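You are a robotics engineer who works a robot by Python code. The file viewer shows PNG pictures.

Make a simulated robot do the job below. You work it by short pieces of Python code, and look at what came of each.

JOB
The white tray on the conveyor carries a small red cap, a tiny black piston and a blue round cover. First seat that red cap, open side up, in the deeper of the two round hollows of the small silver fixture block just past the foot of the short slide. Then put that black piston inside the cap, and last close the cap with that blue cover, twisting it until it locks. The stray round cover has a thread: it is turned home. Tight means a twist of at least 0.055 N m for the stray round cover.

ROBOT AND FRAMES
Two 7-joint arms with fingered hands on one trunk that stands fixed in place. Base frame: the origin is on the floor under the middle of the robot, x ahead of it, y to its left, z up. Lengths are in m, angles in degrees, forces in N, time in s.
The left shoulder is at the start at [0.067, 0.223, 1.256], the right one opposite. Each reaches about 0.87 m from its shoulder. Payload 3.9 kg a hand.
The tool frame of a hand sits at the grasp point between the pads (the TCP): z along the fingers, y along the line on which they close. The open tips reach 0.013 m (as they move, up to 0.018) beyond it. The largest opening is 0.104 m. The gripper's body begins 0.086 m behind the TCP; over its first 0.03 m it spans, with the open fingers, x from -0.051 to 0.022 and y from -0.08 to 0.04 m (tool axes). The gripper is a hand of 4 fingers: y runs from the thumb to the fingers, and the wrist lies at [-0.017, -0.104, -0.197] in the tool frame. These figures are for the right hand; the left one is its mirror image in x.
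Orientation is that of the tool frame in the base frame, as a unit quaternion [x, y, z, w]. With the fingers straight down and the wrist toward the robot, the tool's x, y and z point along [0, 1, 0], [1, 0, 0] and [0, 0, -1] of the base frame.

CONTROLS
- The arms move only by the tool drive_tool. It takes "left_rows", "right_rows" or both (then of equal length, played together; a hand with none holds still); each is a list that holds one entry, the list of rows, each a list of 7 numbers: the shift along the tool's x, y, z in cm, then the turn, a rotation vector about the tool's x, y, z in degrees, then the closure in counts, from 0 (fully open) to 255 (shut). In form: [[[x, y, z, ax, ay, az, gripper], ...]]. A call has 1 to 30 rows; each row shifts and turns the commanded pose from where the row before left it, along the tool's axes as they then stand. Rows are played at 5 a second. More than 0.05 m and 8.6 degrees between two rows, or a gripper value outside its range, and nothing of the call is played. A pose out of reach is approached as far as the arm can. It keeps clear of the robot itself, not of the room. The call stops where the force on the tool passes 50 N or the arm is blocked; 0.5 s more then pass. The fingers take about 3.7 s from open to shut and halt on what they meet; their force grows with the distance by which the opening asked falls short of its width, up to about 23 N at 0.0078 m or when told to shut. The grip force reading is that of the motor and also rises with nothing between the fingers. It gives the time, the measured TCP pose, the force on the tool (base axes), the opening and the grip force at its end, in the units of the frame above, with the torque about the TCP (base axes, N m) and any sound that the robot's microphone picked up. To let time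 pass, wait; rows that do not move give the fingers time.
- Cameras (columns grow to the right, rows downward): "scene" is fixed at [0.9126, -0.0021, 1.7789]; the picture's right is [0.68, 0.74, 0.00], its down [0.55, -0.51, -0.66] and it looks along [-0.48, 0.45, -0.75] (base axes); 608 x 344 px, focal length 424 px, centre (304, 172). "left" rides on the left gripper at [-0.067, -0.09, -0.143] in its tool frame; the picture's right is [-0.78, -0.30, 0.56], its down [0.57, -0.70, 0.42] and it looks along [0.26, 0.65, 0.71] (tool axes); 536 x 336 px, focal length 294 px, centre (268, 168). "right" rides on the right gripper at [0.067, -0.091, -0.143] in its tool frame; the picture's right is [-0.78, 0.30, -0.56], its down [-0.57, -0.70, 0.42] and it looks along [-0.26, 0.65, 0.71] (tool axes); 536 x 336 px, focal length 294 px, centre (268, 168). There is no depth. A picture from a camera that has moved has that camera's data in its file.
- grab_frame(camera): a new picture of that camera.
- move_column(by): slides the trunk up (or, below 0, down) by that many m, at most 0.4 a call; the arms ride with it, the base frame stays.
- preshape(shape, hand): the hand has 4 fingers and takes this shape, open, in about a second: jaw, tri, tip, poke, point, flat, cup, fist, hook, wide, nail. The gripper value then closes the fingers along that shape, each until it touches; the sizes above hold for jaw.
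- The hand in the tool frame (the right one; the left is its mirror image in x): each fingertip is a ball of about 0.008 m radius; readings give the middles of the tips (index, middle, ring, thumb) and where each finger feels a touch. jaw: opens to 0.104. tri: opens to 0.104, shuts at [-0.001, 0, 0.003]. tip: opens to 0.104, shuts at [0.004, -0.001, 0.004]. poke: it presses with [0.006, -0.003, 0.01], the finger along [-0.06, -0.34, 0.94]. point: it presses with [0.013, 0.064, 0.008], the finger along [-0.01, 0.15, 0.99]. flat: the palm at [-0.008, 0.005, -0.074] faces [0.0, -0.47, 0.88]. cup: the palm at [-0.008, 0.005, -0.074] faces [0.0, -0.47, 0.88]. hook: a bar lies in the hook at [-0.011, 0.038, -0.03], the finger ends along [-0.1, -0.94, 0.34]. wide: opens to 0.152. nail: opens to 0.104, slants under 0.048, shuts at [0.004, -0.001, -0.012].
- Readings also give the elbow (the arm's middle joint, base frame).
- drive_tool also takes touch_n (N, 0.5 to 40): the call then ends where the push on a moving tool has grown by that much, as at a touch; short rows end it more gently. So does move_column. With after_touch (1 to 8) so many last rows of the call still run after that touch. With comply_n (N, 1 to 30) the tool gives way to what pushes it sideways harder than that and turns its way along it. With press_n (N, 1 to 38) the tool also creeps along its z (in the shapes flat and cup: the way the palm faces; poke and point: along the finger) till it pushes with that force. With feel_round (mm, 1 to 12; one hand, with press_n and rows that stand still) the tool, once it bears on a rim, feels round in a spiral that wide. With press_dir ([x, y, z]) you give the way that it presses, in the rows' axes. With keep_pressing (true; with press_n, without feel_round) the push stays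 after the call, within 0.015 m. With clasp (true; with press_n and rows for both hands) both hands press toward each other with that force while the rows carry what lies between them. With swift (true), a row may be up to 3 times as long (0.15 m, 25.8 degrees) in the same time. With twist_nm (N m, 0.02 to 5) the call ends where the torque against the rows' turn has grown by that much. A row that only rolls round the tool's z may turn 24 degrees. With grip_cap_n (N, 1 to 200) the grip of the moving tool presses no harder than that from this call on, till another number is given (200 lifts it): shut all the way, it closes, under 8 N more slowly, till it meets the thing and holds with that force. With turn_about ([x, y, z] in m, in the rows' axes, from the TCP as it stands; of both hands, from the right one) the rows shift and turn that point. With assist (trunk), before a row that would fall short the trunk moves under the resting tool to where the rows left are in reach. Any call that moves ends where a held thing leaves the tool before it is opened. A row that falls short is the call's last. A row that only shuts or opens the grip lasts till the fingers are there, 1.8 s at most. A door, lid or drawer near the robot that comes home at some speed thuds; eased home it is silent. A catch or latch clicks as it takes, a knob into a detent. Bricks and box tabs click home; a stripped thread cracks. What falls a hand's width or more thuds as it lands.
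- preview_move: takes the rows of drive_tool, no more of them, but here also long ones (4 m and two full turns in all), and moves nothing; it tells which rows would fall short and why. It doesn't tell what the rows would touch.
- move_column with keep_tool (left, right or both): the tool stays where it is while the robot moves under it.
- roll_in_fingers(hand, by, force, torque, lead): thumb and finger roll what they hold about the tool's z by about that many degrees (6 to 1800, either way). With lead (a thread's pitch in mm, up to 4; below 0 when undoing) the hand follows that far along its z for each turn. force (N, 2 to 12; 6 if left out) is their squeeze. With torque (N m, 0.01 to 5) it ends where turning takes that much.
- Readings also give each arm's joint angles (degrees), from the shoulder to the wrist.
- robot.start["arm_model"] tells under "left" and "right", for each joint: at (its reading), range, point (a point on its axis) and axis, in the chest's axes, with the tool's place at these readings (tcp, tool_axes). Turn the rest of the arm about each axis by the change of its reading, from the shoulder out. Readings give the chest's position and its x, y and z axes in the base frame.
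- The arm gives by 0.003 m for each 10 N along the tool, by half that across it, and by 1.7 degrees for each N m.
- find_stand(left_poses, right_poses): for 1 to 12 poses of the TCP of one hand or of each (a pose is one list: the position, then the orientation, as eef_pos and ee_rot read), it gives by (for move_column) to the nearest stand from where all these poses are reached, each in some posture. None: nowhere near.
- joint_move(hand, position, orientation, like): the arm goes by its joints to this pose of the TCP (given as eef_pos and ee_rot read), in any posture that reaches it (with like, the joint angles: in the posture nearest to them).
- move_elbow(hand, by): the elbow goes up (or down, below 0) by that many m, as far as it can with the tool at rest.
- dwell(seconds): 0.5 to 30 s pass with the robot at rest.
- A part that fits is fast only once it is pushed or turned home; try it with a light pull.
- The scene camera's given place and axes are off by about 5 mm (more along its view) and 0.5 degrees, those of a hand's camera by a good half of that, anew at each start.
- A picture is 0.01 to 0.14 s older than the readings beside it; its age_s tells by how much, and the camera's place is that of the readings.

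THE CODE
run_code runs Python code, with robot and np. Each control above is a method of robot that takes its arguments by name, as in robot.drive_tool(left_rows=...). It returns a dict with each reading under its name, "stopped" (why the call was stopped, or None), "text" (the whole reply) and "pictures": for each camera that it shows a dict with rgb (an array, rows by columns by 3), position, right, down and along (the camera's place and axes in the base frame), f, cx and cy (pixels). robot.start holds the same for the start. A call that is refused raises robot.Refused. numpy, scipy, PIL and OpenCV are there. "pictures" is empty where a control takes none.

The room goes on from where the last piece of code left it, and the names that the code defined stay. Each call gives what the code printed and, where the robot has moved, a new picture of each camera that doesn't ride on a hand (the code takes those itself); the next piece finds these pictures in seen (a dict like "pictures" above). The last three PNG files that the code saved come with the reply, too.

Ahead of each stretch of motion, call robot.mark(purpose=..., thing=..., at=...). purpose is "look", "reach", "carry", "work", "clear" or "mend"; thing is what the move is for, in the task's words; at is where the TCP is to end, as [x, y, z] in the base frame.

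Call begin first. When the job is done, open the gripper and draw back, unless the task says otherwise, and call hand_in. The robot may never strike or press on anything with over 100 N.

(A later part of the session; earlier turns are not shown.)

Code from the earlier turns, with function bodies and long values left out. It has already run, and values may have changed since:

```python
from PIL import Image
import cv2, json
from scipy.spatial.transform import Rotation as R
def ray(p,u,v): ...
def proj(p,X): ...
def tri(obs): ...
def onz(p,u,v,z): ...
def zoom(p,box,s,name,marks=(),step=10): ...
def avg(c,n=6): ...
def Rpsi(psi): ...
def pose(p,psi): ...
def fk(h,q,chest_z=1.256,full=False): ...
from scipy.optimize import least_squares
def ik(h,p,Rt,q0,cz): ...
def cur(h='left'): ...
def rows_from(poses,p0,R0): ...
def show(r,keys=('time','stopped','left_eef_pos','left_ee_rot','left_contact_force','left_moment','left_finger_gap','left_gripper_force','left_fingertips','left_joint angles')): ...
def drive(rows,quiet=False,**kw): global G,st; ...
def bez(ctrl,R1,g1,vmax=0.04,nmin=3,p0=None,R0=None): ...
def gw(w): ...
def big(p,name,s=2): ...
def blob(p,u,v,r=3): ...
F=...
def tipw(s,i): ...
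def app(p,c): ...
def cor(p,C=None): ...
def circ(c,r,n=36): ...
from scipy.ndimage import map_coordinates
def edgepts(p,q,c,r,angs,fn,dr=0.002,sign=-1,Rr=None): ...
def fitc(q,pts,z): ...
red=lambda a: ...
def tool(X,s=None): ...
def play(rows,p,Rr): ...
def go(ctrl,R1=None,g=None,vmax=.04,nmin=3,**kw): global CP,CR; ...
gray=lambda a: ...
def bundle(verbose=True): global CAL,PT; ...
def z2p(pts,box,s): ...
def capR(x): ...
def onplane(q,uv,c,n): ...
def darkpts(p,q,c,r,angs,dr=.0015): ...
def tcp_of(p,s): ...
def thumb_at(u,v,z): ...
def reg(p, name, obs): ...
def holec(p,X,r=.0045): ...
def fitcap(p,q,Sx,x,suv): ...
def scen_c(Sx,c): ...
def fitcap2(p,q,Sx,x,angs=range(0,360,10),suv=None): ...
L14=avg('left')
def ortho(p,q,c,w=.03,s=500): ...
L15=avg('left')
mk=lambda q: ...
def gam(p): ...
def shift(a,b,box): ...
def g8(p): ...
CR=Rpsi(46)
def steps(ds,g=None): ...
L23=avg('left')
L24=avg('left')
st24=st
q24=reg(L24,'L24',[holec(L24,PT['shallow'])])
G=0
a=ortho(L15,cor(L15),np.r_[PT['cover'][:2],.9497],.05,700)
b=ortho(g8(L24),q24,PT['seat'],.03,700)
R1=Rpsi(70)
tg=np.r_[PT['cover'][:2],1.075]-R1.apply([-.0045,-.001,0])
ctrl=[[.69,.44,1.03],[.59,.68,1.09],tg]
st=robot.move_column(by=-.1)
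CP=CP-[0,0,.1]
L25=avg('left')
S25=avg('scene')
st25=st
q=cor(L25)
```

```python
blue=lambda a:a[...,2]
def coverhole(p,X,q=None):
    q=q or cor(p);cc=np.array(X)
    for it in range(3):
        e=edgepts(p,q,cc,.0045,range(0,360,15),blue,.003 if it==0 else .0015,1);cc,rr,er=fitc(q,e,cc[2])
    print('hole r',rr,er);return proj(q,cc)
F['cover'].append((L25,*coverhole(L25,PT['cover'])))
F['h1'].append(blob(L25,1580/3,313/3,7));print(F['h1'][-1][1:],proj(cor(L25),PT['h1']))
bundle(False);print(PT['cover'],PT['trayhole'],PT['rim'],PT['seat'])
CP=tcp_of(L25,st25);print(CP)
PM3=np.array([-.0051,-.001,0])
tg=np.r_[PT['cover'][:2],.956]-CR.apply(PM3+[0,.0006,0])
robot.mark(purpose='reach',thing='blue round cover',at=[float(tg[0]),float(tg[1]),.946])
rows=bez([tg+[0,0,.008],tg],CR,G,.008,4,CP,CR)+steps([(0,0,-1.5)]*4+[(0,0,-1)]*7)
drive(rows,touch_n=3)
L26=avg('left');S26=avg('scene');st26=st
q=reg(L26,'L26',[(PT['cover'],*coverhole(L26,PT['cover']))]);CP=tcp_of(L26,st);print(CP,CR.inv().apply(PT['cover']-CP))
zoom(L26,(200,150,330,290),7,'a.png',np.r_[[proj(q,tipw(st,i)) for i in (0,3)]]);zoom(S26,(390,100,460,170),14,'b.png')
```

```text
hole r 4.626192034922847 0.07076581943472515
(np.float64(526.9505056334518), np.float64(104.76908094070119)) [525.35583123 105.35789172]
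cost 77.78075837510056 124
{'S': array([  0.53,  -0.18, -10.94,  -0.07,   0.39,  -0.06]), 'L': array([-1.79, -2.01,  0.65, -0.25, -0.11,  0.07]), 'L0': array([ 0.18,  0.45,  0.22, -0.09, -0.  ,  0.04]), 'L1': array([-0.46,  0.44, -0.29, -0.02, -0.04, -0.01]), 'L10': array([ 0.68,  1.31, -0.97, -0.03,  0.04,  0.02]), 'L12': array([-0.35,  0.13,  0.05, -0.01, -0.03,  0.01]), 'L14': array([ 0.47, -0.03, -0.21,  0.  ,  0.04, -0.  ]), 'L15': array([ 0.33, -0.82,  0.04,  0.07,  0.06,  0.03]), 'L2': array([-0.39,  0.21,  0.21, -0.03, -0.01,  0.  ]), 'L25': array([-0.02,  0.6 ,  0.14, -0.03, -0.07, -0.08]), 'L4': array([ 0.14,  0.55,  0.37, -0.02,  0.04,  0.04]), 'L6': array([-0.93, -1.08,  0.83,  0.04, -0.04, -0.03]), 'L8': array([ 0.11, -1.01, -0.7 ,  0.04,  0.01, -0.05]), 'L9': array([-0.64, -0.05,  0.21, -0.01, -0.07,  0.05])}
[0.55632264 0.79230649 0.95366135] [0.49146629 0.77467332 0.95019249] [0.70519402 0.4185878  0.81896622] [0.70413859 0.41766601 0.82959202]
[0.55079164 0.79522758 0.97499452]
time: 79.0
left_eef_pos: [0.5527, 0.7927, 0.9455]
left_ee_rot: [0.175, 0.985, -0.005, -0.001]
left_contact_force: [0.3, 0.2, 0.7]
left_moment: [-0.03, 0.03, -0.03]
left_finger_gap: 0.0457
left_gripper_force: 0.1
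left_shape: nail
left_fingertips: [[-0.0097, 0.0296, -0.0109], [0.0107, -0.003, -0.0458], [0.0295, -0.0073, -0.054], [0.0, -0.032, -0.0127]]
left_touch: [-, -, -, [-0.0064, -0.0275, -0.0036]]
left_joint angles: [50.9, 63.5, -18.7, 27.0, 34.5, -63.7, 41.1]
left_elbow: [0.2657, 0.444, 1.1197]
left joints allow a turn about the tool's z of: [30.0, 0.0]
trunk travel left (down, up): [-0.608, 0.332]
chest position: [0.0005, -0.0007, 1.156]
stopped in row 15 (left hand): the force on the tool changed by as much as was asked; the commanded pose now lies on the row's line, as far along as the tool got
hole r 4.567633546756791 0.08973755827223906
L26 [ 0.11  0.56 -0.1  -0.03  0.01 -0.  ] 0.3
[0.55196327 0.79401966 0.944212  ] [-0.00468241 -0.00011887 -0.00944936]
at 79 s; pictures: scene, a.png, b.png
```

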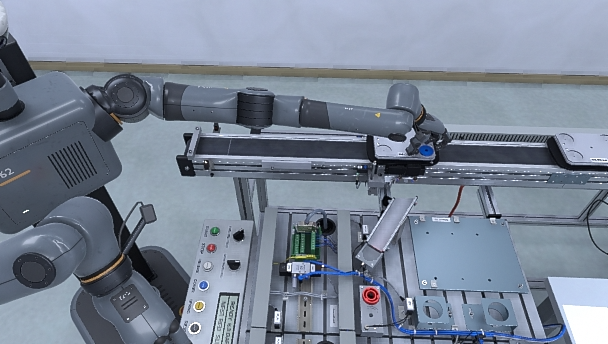

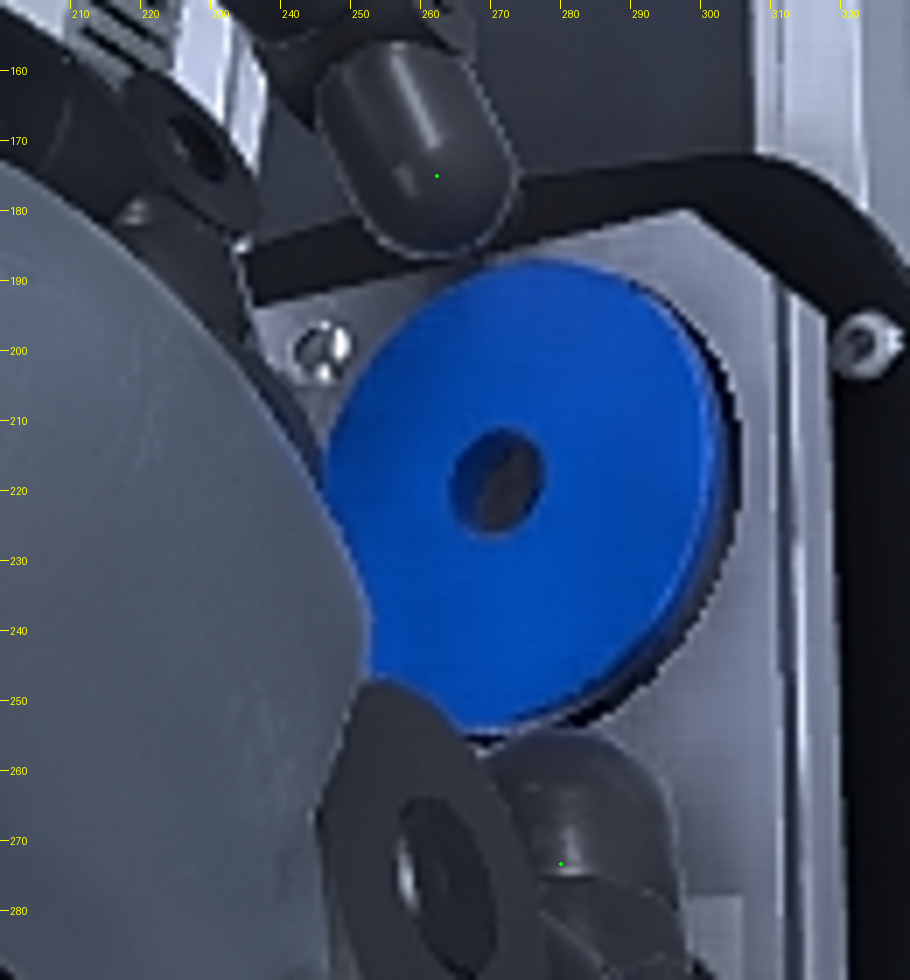

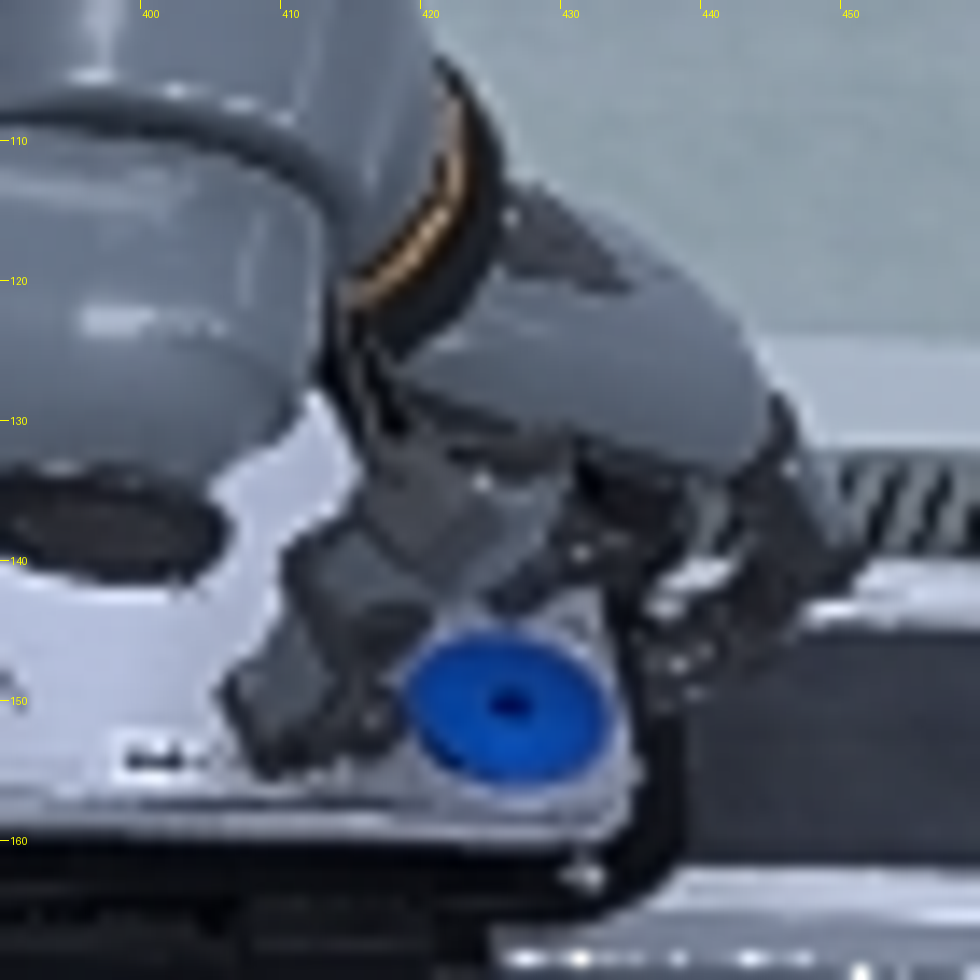

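```python
piv=np.array([0,-.0275,-.0036]);dR=R.from_rotvec([-1.7,0,0],degrees=True)
sh=(piv-dR.apply(piv))+[0,-.0003,0]
robot.mark(purpose='work',thing='blue round cover',at=list(map(float,CP)))
drive([[*map(float,sh*100),-1.7,0,0,G],[0,0,0,0,0,0,G],[0,0,0,0,0,0,gw(.022)]],grip_cap_n=5,press_n=2)
CR=CR*dR
L27=avg('left');S27=avg('scene');st27=st
q=reg(L27,'L27',[(PT['cover'],*coverhole(L27,PT['cover']))]);CP=tcp_of(L27,st);print(CP,cur()[1].inv().apply(PT['cover']-CP))
zoom(L27,(200,150,330,290),7,'a.png',np.r_[[proj(q,tipw(st,i)) for i in (0,3)]]);zoom(S27,(390,100,460,170),14,'b.png')
```

```text
time: 80.3
left_eef_pos: [0.5527, 0.793, 0.9452]
left_ee_rot: [0.174, 0.985, 0.011, 0.0]
left_contact_force: [-0.3, 0.3, 0.8]
left_mean force: [0.19, -0.34, 1.93]
left_moment: [0.01, 0.02, 0.0]
left_finger_gap: 0.0368
left_gripper_force: 5.3
left_shape: nail
left_fingertips: [[-0.0097, 0.024, -0.0117], [0.0114, -0.0027, -0.0482], [0.0291, -0.0076, -0.0583], [-0.0011, -0.0261, -0.0131]]
left_touch: [[-0.0095, 0.0196, -0.0072], -, -, [-0.0015, -0.0204, -0.0081]]
left_joint angles: [45.2, 64.5, -15.8, 34.4, 32.8, -64.9, 44.4]
left_elbow: [0.2496, 0.4573, 1.1069]
left joints allow a turn about the tool's z of: [30.0, -10.0]
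trunk travel left (down, up): [-0.608, 0.332]
chest position: [0.0006, -0.0007, 1.156]
hole r 4.553397608893742 0.06777242440089637
L27 [-0.7  -0.9   0.17  0.04 -0.03  0.01] 1.2
[0.55194314 0.79427534 0.94498671] [-0.00475576 -0.0001611  -0.00869843]
at 80 s; pictures: scene, a.png, b.png
```

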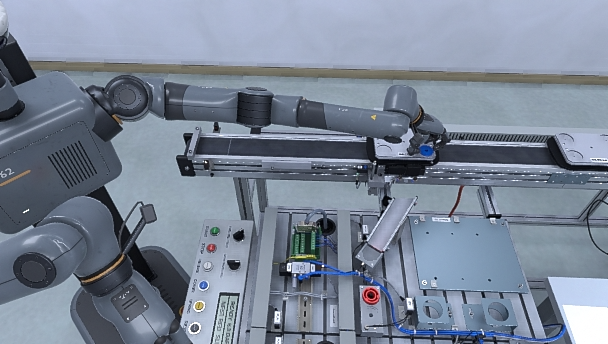

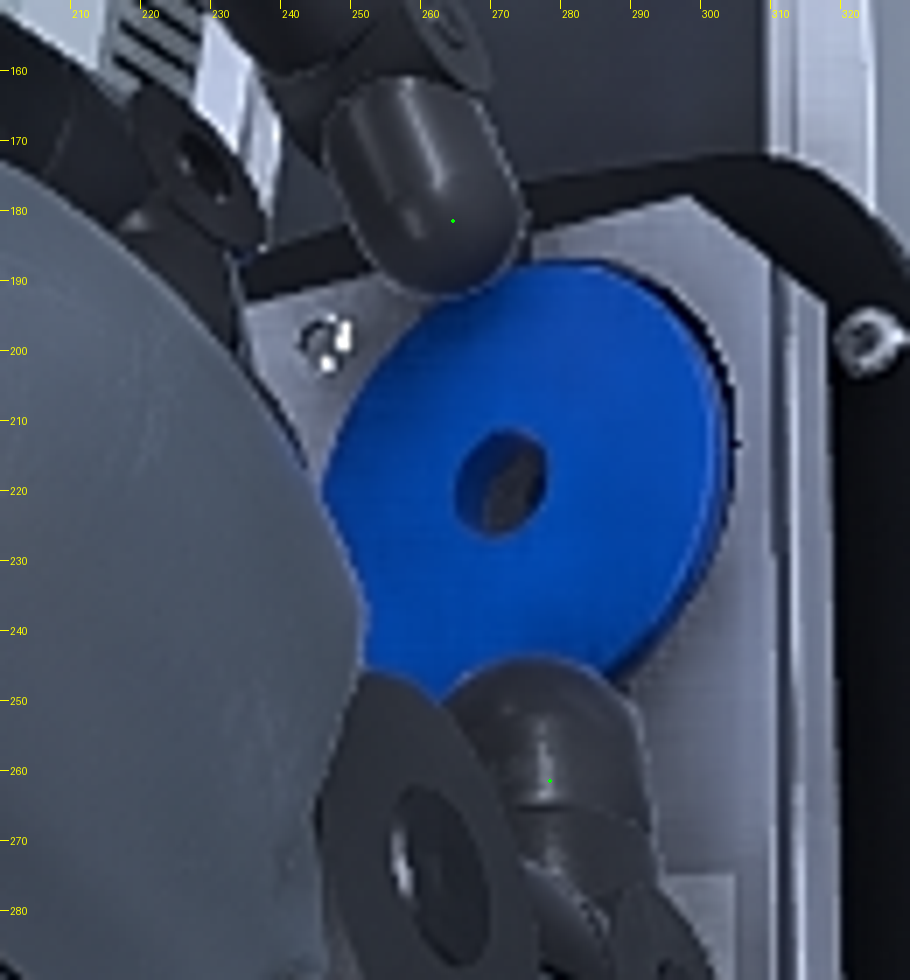

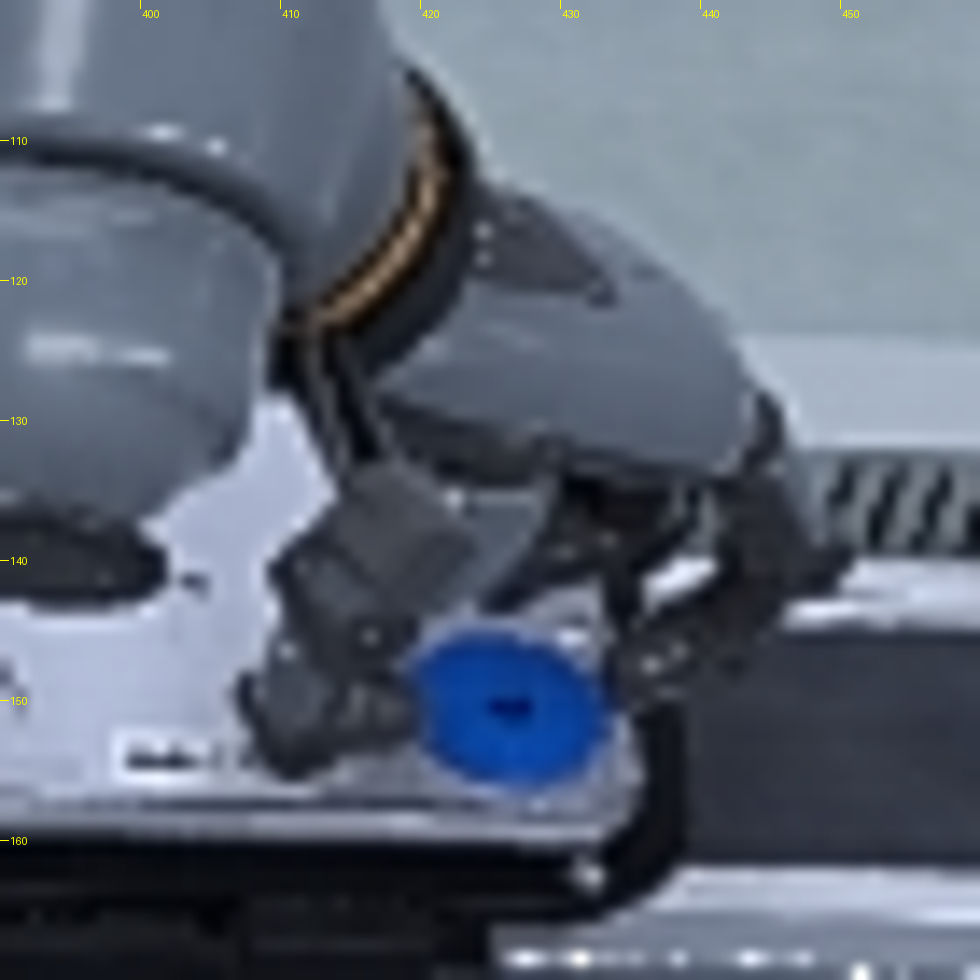

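```python
robot.mark(purpose='carry',thing='blue round cover',at=[.701,.422,.83])
drive(steps([(0,0,3),(0,0,5)]));CP=CP+[0,0,.008]
L28=avg('left');S28=avg('scene');st28=st
zoom(L28,(200,150,330,290),7,'a.png',np.r_[proj(q,circ(PT['cover'],.0197)),proj(q,circ(PT['cover'],.0045,12))]);zoom(S28,(390,100,460,170),14,'b.png')
```

```text
time: 81.1
left_eef_pos: [0.5512, 0.7946, 0.9533]
left_ee_rot: [0.175, 0.985, 0.011, 0.0]
left_contact_force: [0.0, 0.1, -0.5]
left_moment: [0.01, 0.04, -0.01]
left_finger_gap: 0.0336
left_gripper_force: 5.4
left_shape: nail
left_fingertips: [[-0.0097, 0.024, -0.0117], [0.0108, -0.0021, -0.0561], [0.0296, -0.0052, -0.0631], [-0.0004, -0.0251, -0.0128]]
left_touch: [[-0.0063, 0.0197, -0.0063], -, -, [-0.0029, -0.0184, -0.0055]]
left_joint angles: [45.9, 64.9, -15.7, 34.4, 32.8, -65.5, 44.0]
left_elbow: [0.2495, 0.4531, 1.1096]
left joints allow a turn about the tool's z of: [30.0, -10.0]
trunk travel left (down, up): [-0.608, 0.332]
chest position: [0.0005, -0.0007, 1.156]
at 81 s; pictures: scene, a.png, b.png
```

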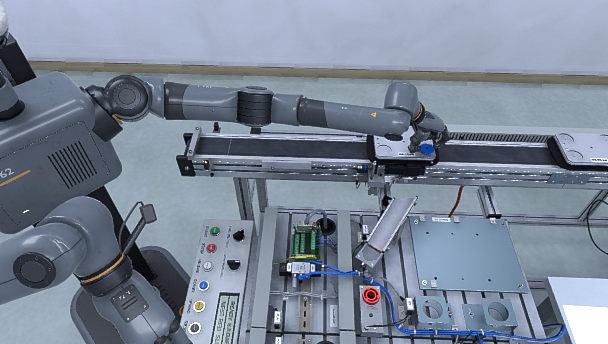

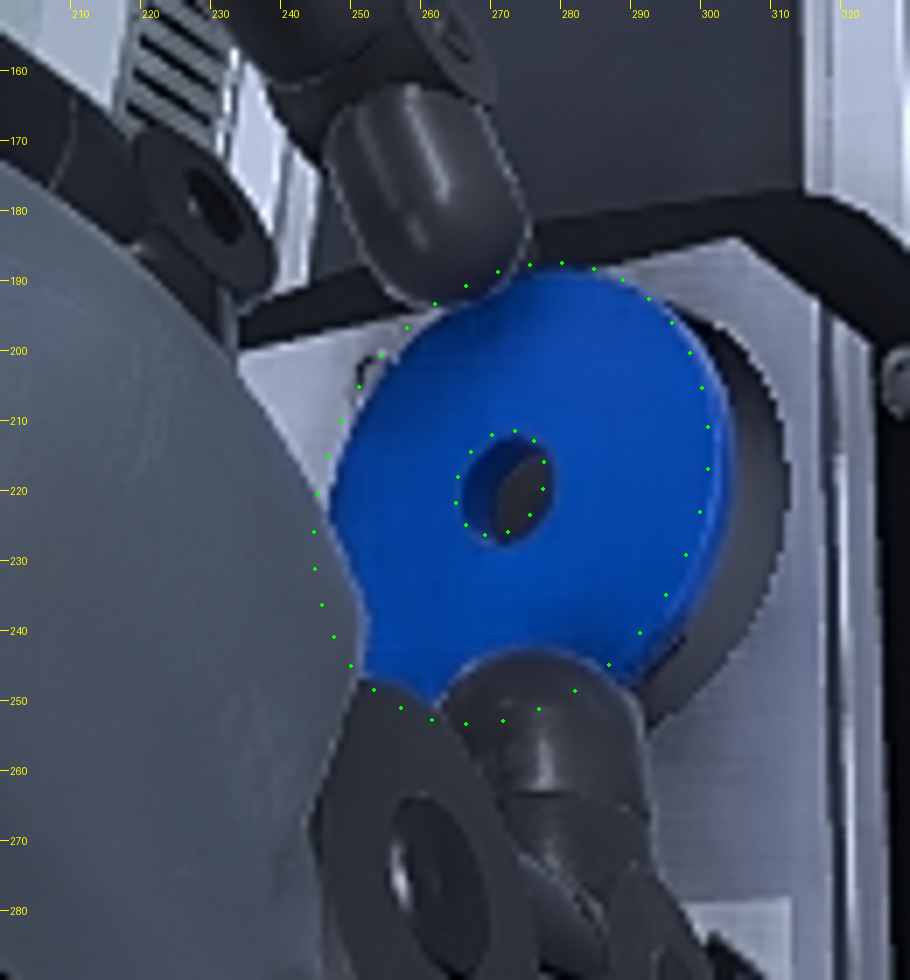

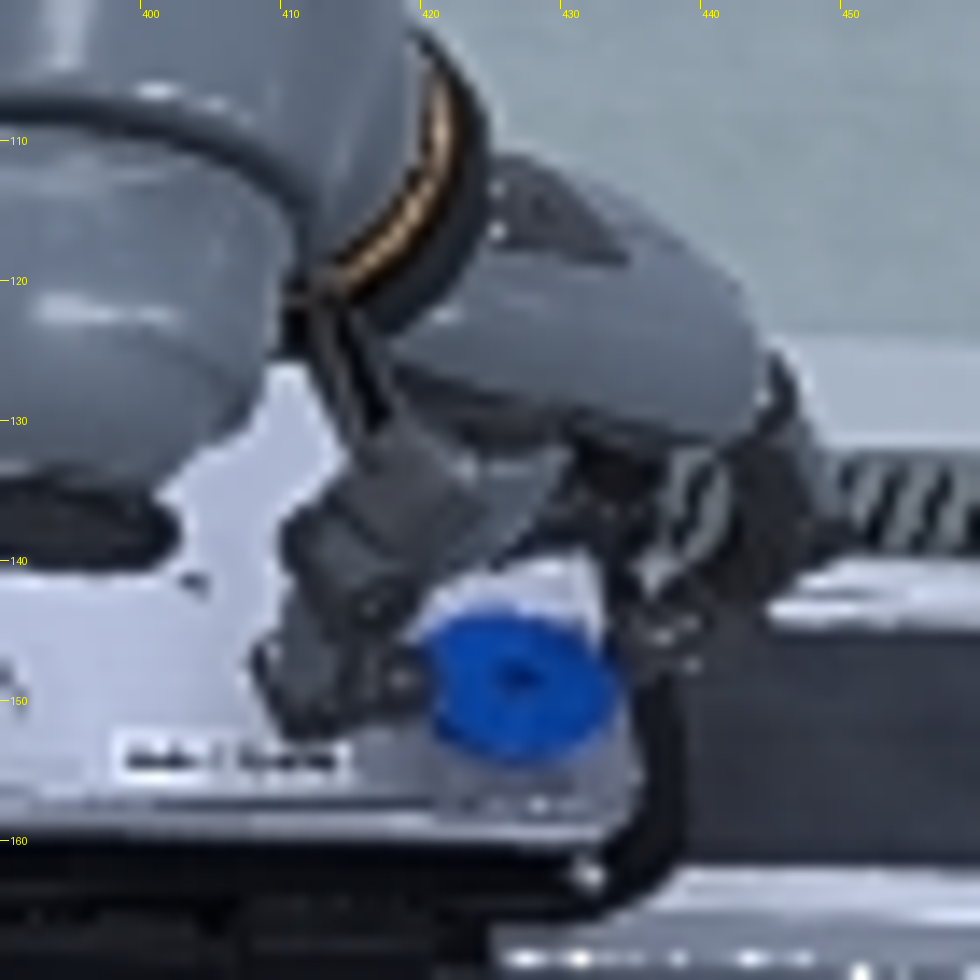

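```python
st=robot.dwell(seconds=1.0);show(st)
L29=avg('left');st29=st
print(coverhole(L27,PT['cover'],q),coverhole(L28,PT['cover'],q),coverhole(L29,PT['cover'],q))
zoom(gam(L29),(200,150,330,290),7,'a.png',np.r_[proj(q,circ(PT['cover'],.0197)),proj(q,circ(PT['cover'],.0045,12))])
```

```text
time: 82.1
left_eef_pos: [0.5514, 0.7945, 0.9529]
left_ee_rot: [0.175, 0.985, 0.011, 0.0]
left_contact_force: [1.2, 0.0, 1.0]
left_mean force: [-0.15, -0.23, -0.18]
left_moment: [-0.01, 0.0, 0.0]
left_finger_gap: 0.0336
left_gripper_force: 5.3
left_shape: nail
left_fingertips: [[-0.0097, 0.024, -0.0117], [0.0108, -0.0021, -0.0561], [0.0296, -0.0052, -0.0631], [-0.0004, -0.0251, -0.0128]]
left_touch: [[-0.0064, 0.0185, -0.0057], -, -, [-0.0017, -0.0196, -0.0064]]
left_joint angles: [45.9, 64.9, -15.8, 34.4, 32.8, -65.5, 44.0]
left_elbow: [0.2495, 0.4531, 1.1096]
trunk travel left (down, up): [-0.608, 0.332]
chest position: [0.0006, -0.0005, 1.156]
hole r 4.581232739326168 0.0791977799159227
hole r 4.578339401484579 0.10243880474624767
hole r 4.576420040712637 0.0800397163730282
[271.46835981 219.00938573] [272.54549347 219.95654455] [272.62807812 219.94317361]
at 82 s; pictures: scene, a.png
```

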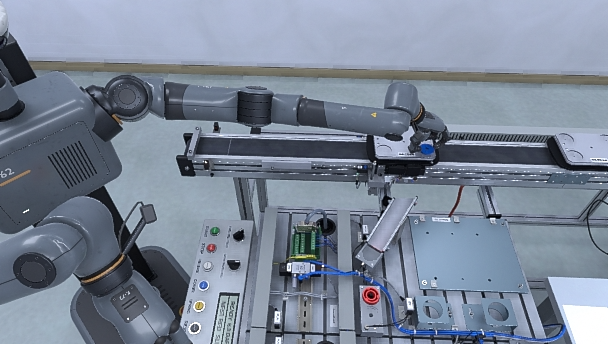

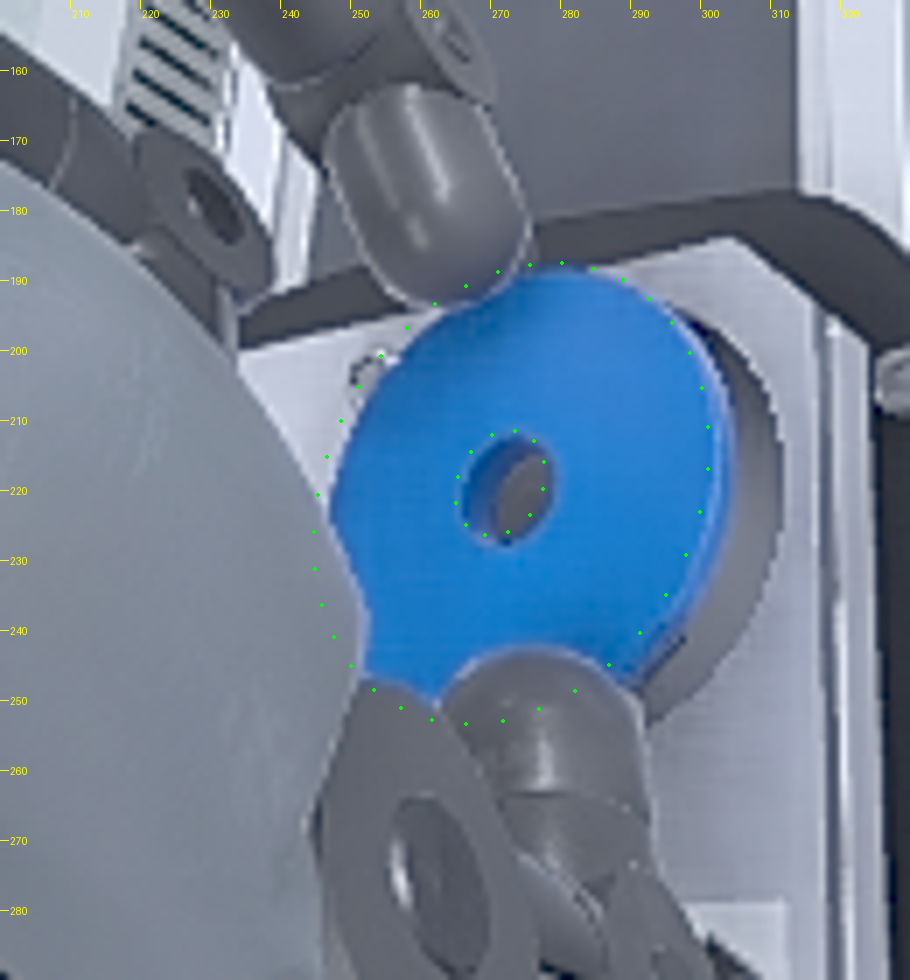

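```python
q24=reg(L24,'L24',[holec(L24,PT['shallow'])]);q23=reg(L23,'L23',[holec(L23,PT['shallow'])]);q14=cor(L14)
def borec(p,q,cc,angs=range(0,360,10),r0=.0122,sg=-1):
    for it in range(3):
        e=edgepts(p,q,cc,r0,angs,red,.0016,sg);cc,r,er=fitc(q,e,cc[2])
    return cc,r,er
for p,qq in ((L14,q14),(L23,q23),(L24,q24)):
    cc,r,er=borec(p,qq,PT['seat']);print((cc-PT['rim'])*1000,r,er)
SEAT=cc
R1=Rpsi(80);CV=np.array([-.0048,-.0003,-.0068])
tg=np.r_[SEAT[:2],.862]-R1.apply(CV)
robot.mark(purpose='carry',thing='blue round cover',at=[float(tg[0]),float(tg[1]),.828])
ctrl=[[CP[0],CP[1],1.03],[.6,.68,1.0],[tg[0],tg[1],.99],tg]
print(np.array([p for p,_ in play(bez(ctrl,R1,G,.036,3,CP,CR),CP,CR)]).round(3))
go(ctrl,R1,vmax=.036)
L30=avg('left');S30=avg('scene');st30=st;q30=reg(L30,'L30',[holec(L30,PT['shallow'])])
print(coverhole(L30,PT['cover'],q),tcp_of(L30,st))
zoom(gam(L30),(220,160,370,300),7,'a.png',np.r_[proj(q30,circ(SEAT,.0198))]);zoom(S30,(335,250,415,330),12,'b.png')
```

```text
L24 [ 0.4  -0.65 -0.04  0.04  0.02 -0.02] 0.6
L23 [ 0.06 -0.2   0.01  0.01  0.   -0.  ] 0.0
[-1.00712028 -1.08491938 10.62580024] 12.336429032528688 0.08001350974023591
[-0.67849954 -1.00172607 10.62580024] 12.52105257394137 0.15847599129028556
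[-0.50989042 -1.03415514 10.62580024] 12.304948029287777 0.0980796861976474
[[0.552 0.794 0.956]
 [0.552 0.793 0.965]
 [0.555 0.787 0.978]
 [0.561 0.773 0.99 ]
 [0.569 0.752 0.997]
 [0.579 0.727 0.999]
 [0.59  0.7   1.   ]
 [0.602 0.67  0.998]
 [0.614 0.639 0.994]
 [0.627 0.608 0.988]
 [0.639 0.576 0.981]
 [0.651 0.545 0.972]
 [0.663 0.515 0.961]
 [0.673 0.488 0.949]
 [0.683 0.464 0.934]
 [0.69  0.445 0.917]
 [0.695 0.431 0.899]
 [0.698 0.423 0.882]
 [0.7   0.42  0.868]
 [0.7   0.419 0.858]
 [0.7   0.419 0.855]]
time: 86.6
left_eef_pos: [0.7001, 0.4177, 0.8561]
left_ee_rot: [0.085, 0.996, -0.001, -0.002]
left_contact_force: [0.6, -0.5, 0.2]
left_moment: [0.01, 0.01, 0.01]
left_finger_gap: 0.0335
left_gripper_force: 4.9
left_shape: nail
left_fingertips: [[-0.0097, 0.024, -0.0117], [0.0108, -0.0021, -0.0561], [0.0296, -0.0052, -0.0631], [-0.0004, -0.0251, -0.0128]]
left_touch: [[-0.0067, 0.0191, -0.0057], -, -, [-0.0025, -0.0191, -0.006]]
left_joint angles: [50.3, 33.4, -30.9, 53.3, 13.2, -93.6, 92.6]
left_elbow: [0.3193, 0.3301, 1.0269]
left joints allow a turn about the tool's z of: [130.0, -20.0]
trunk travel left (down, up): [-0.608, 0.332]
chest position: [0.0007, -0.0007, 1.1559]
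CMD [0.7    0.4187 0.8552]
L30 [-0.    0.29 -0.08 -0.02  0.    0.01] 0.1
hole r 4.480050296633848 0.06721075345026417
[273.02296355 219.85651748] [0.7001597  0.41793813 0.85422021]
at 87 s; pictures: scene, a.png, b.png
```

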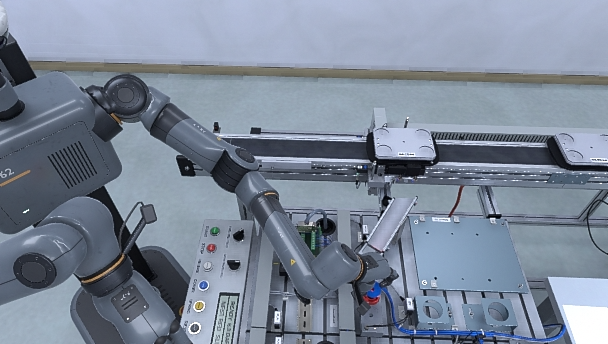

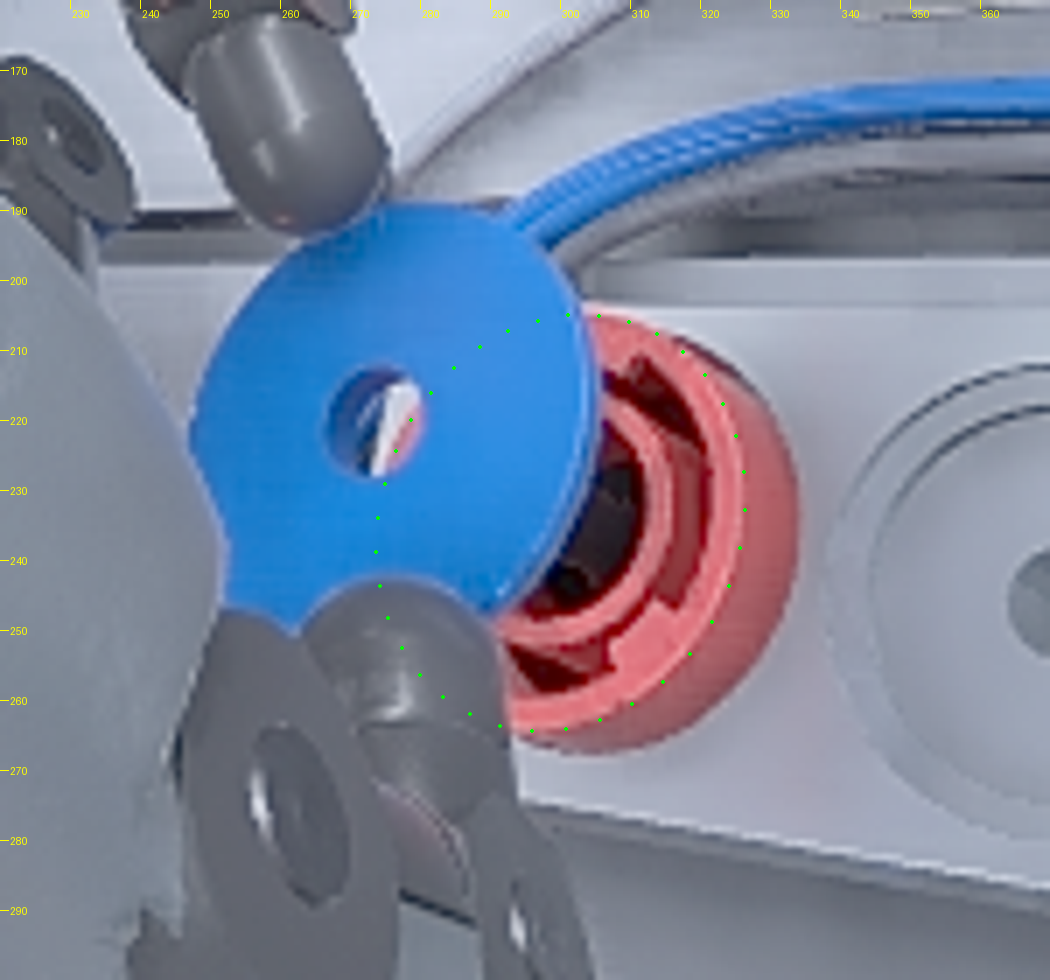

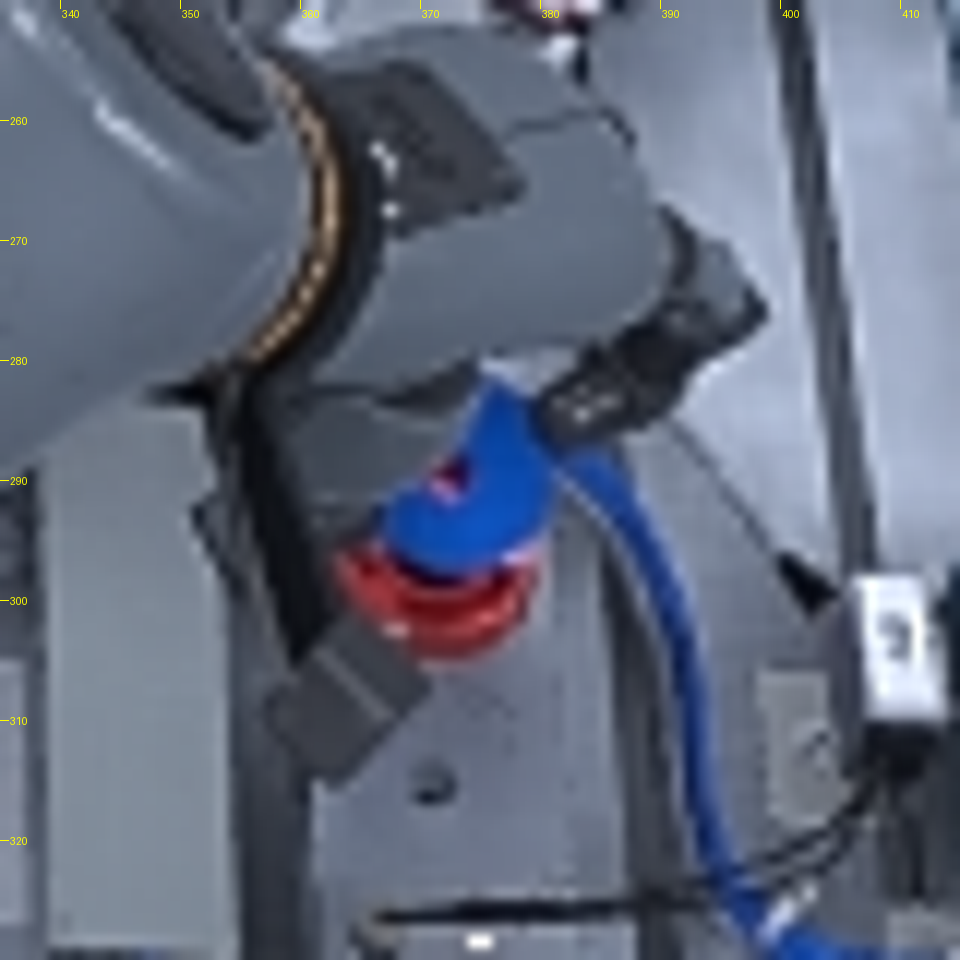

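```python
from scipy.spatial import ConvexHull
def sil_pts(p,c0,angs):
    a=p['rgb'].astype(float);img=a[...,2]-a[...,0];out=[]
    for t in np.radians(angs):
        rr=np.arange(14,42,.1);uv=np.array(c0)+rr[:,None]*[np.cos(t),np.sin(t)]
        v=map_coordinates(img,[uv[:,1]-.5,uv[:,0]-.5],order=1)
        i=np.argmax(v<0.45*np.median(v[:50]))
        if i<25 or i>len(v)-26: continue
        th=(v[i-22:i-15].mean()+v[i+15:i+22].mean())/2
        j=i-20+np.argmax(v[i-20:]<th);out.append(uv[j])
    return np.array(out)
def hull_d(q,c,Rc,Rr,T,pts):
    P2=np.r_[proj(q,c+Rc.apply(circ([0,0,0],Rr,120))),proj(q,c+Rc.apply(circ([0,0,-T],Rr,120)))]
    E=ConvexHull(P2).equations;return (pts@E[:,:2].T+E[:,2]).max(1)
angs=list(range(-80,48,4))+list(range(182,236,4))+[108,110]
def fitcover(p,q,c0,Rr=.0197,T=.0025,angs=angs):
    h=coverhole(p,c0,q);pts=sil_pts(p,h,angs)
    def f(x):
        c=x[:3]/1000;Rc=capR(x)
        return np.r_[hull_d(q,c,Rc,x[5]/1000,x[6]/1000,pts)/.3,np.tile((proj(q,c)-h)/.2,5),np.tile([(x[5]-Rr*1000)/.15,(x[6]-T*1000)/.5,(c[2]-c0[2])/.001],4)]
    s=least_squares(f,np.r_[np.array(c0)*1000,0,0,Rr*1000,T*1000],loss='soft_l1');x=s.x
    n=capR(x).apply([0,0,1]);print(x.round(2),round(s.cost,1),'az',np.degrees(np.arctan2(n[1],n[0])).round(),'tilt',np.degrees(np.arccos(n[2])).round(1))
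    return x,pts
x26,_=fitcover(L26,cor(L26),PT['cover'],angs=list(range(-170,60,4)))
t30=tcp_of(L30,st30);c0=t30+cur()[1].apply(CV)
x30,pts=fitcover(L30,q30,c0,x26[5]/1000,x26[6]/1000,angs=[a for a in angs if not -58<a<-42])
cc,r,er=borec(L30,q30,SEAT,range(-110,10,5));print('cap',cc,r,er,(cc-PT['rim'])*1000)
print('cover-cap',x30[:3]-cc*1000)
c=x30[:3]/1000;Rc=capR(x30)
zoom(L30,(235,175,345,280),10,'a.png',np.r_[proj(q30,c+Rc.apply(circ([0,0,0],x30[5]/1000))),proj(q30,circ(cc,.0123))]);zoom(L26,(235,175,345,280),10,'b.png')
```

```text
hole r 4.5635123898406 0.09156348929530989
[ 5.5637e+02  7.9236e+02  9.5368e+02 -1.1100e+00  1.9000e-01  1.9700e+01
  2.3800e+00] 14.9 az 80.0 tilt 1.1
hole r 4.425617418651154 0.07177111655203117
[ 7.0488e+02  4.1716e+02  8.6117e+02 -1.3000e+00  8.6000e-01  1.9720e+01
  3.0300e+00] 29.5 az 57.0 tilt 1.6
cap [0.70511481 0.41740687 0.82959202] 12.279295392209606 0.07635398509232694 [-0.07920516 -1.18093472 10.62580024]
cover-cap [-0.23967528 -0.24917502 31.57791802]
at 87 s; pictures: a.png, b.png
```

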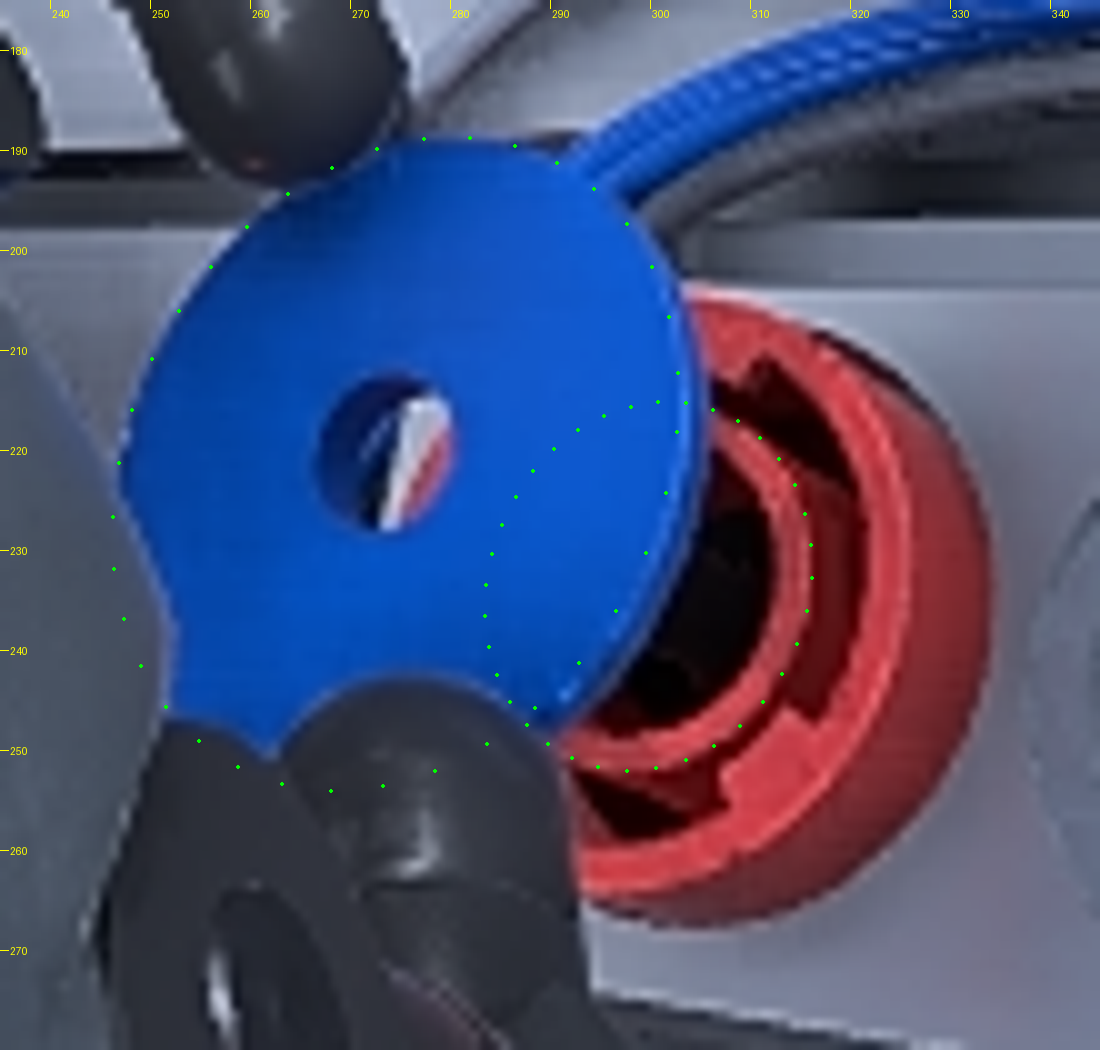

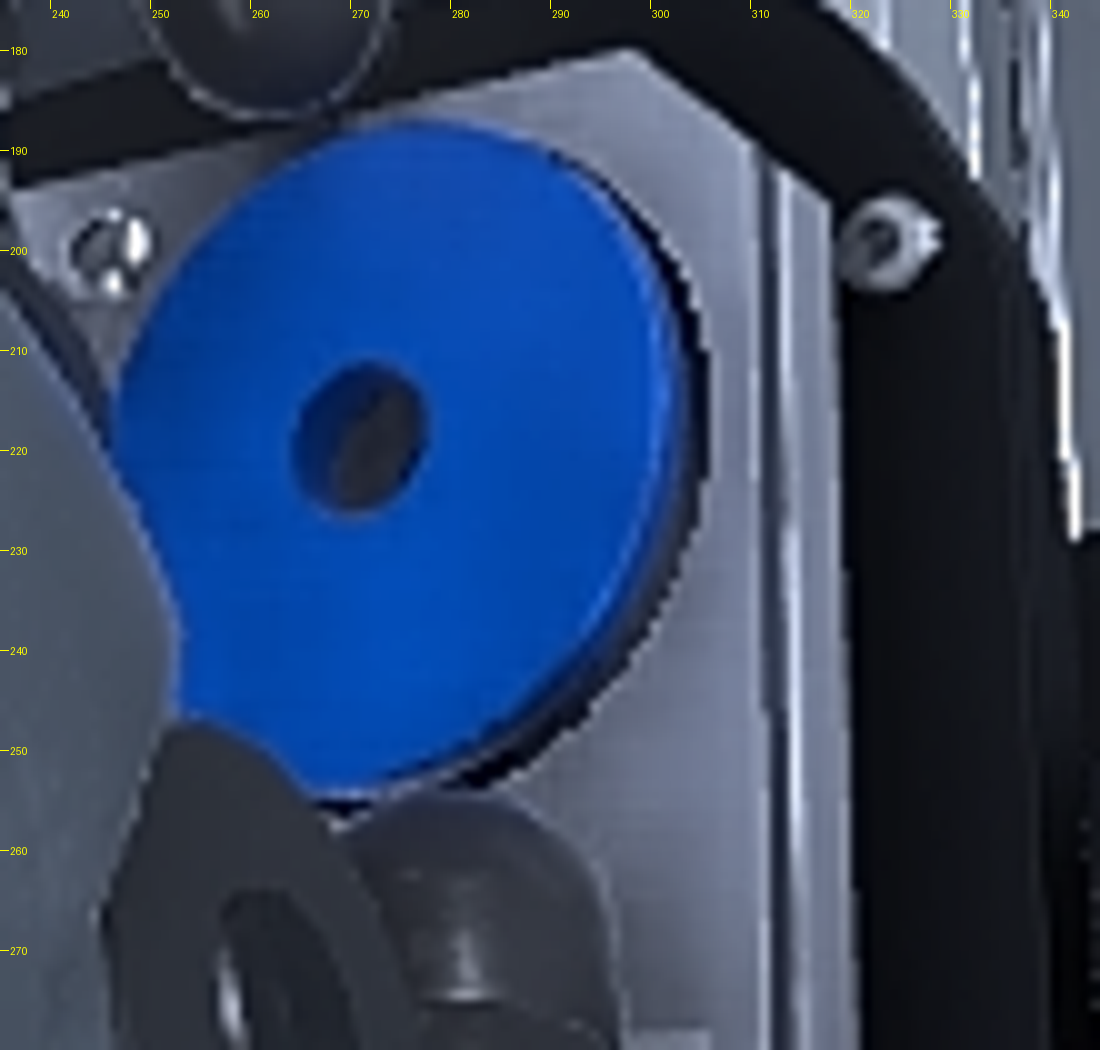

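```python
CP=t30.copy()
ds=[(.1,.25,-2),(0,0,-4),(0,0,-5),(0,0,-4),(0,0,-3),(0,0,-2)]+[(0,0,-1.2)]*10
drive(steps(ds),touch_n=2.5)
L31=avg('left');S31=avg('scene');st31=st;q31=reg(L31,'L31',[holec(L31,PT['shallow'])])
CP=tcp_of(L31,st);print(CP)
x31,_=fitcover(L31,q31,CP+cur()[1].apply(CV),.0197,.003,angs=[a for a in angs if not -58<a<-42]);print(x31[:3]-SEAT*1000,proj(q31,x31[:3]/1000))
zoom(gam(L31),(235,175,345,280),10,'a.png');zoom(S31,(335,250,415,330),12,'b.png')
```

```text
time: 89.3
left_eef_pos: [0.7008, 0.4183, 0.8329]
left_ee_rot: [0.086, 0.996, -0.002, -0.002]
left_contact_force: [-0.1, -0.3, 1.5]
left_moment: [0.02, -0.04, -0.03]
left_finger_gap: 0.0336
left_gripper_force: 4.6
left_shape: nail
left_fingertips: [[-0.0097, 0.024, -0.0117], [0.0108, -0.0021, -0.0561], [0.0296, -0.0052, -0.0631], [-0.0004, -0.0251, -0.0128]]
left_touch: [[-0.0057, 0.0198, -0.0063], -, -, [-0.0022, -0.0182, -0.0057]]
left_joint angles: [49.7, 32.1, -31.6, 50.5, 12.8, -90.6, 93.5]
left_elbow: [0.3154, 0.3273, 1.024]
left joints allow a turn about the tool's z of: [130.0, -20.0]
trunk travel left (down, up): [-0.608, 0.332]
chest position: [0.0004, -0.0008, 1.1559]
stopped in row 11 (left hand): the force on the tool changed by as much as was asked; the commanded pose now lies on the row's line, as far along as the tool got
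L31 [ 0.87  0.01 -0.27 -0.    0.04 -0.01] 0.8
[0.69998086 0.41801643 0.83269735]
hole r 4.657168927479097 0.03768010237186026
[7.0496e+02 4.1760e+02 8.3943e+02 6.0000e-02 1.3600e+00 1.9700e+01
 2.2500e+00] 67.6 az -2.0 tilt 1.4
[0.2763552  0.05018973 9.84156713] [272.98586864 219.79952621]
at 89 s; pictures: scene, a.png, b.png
```

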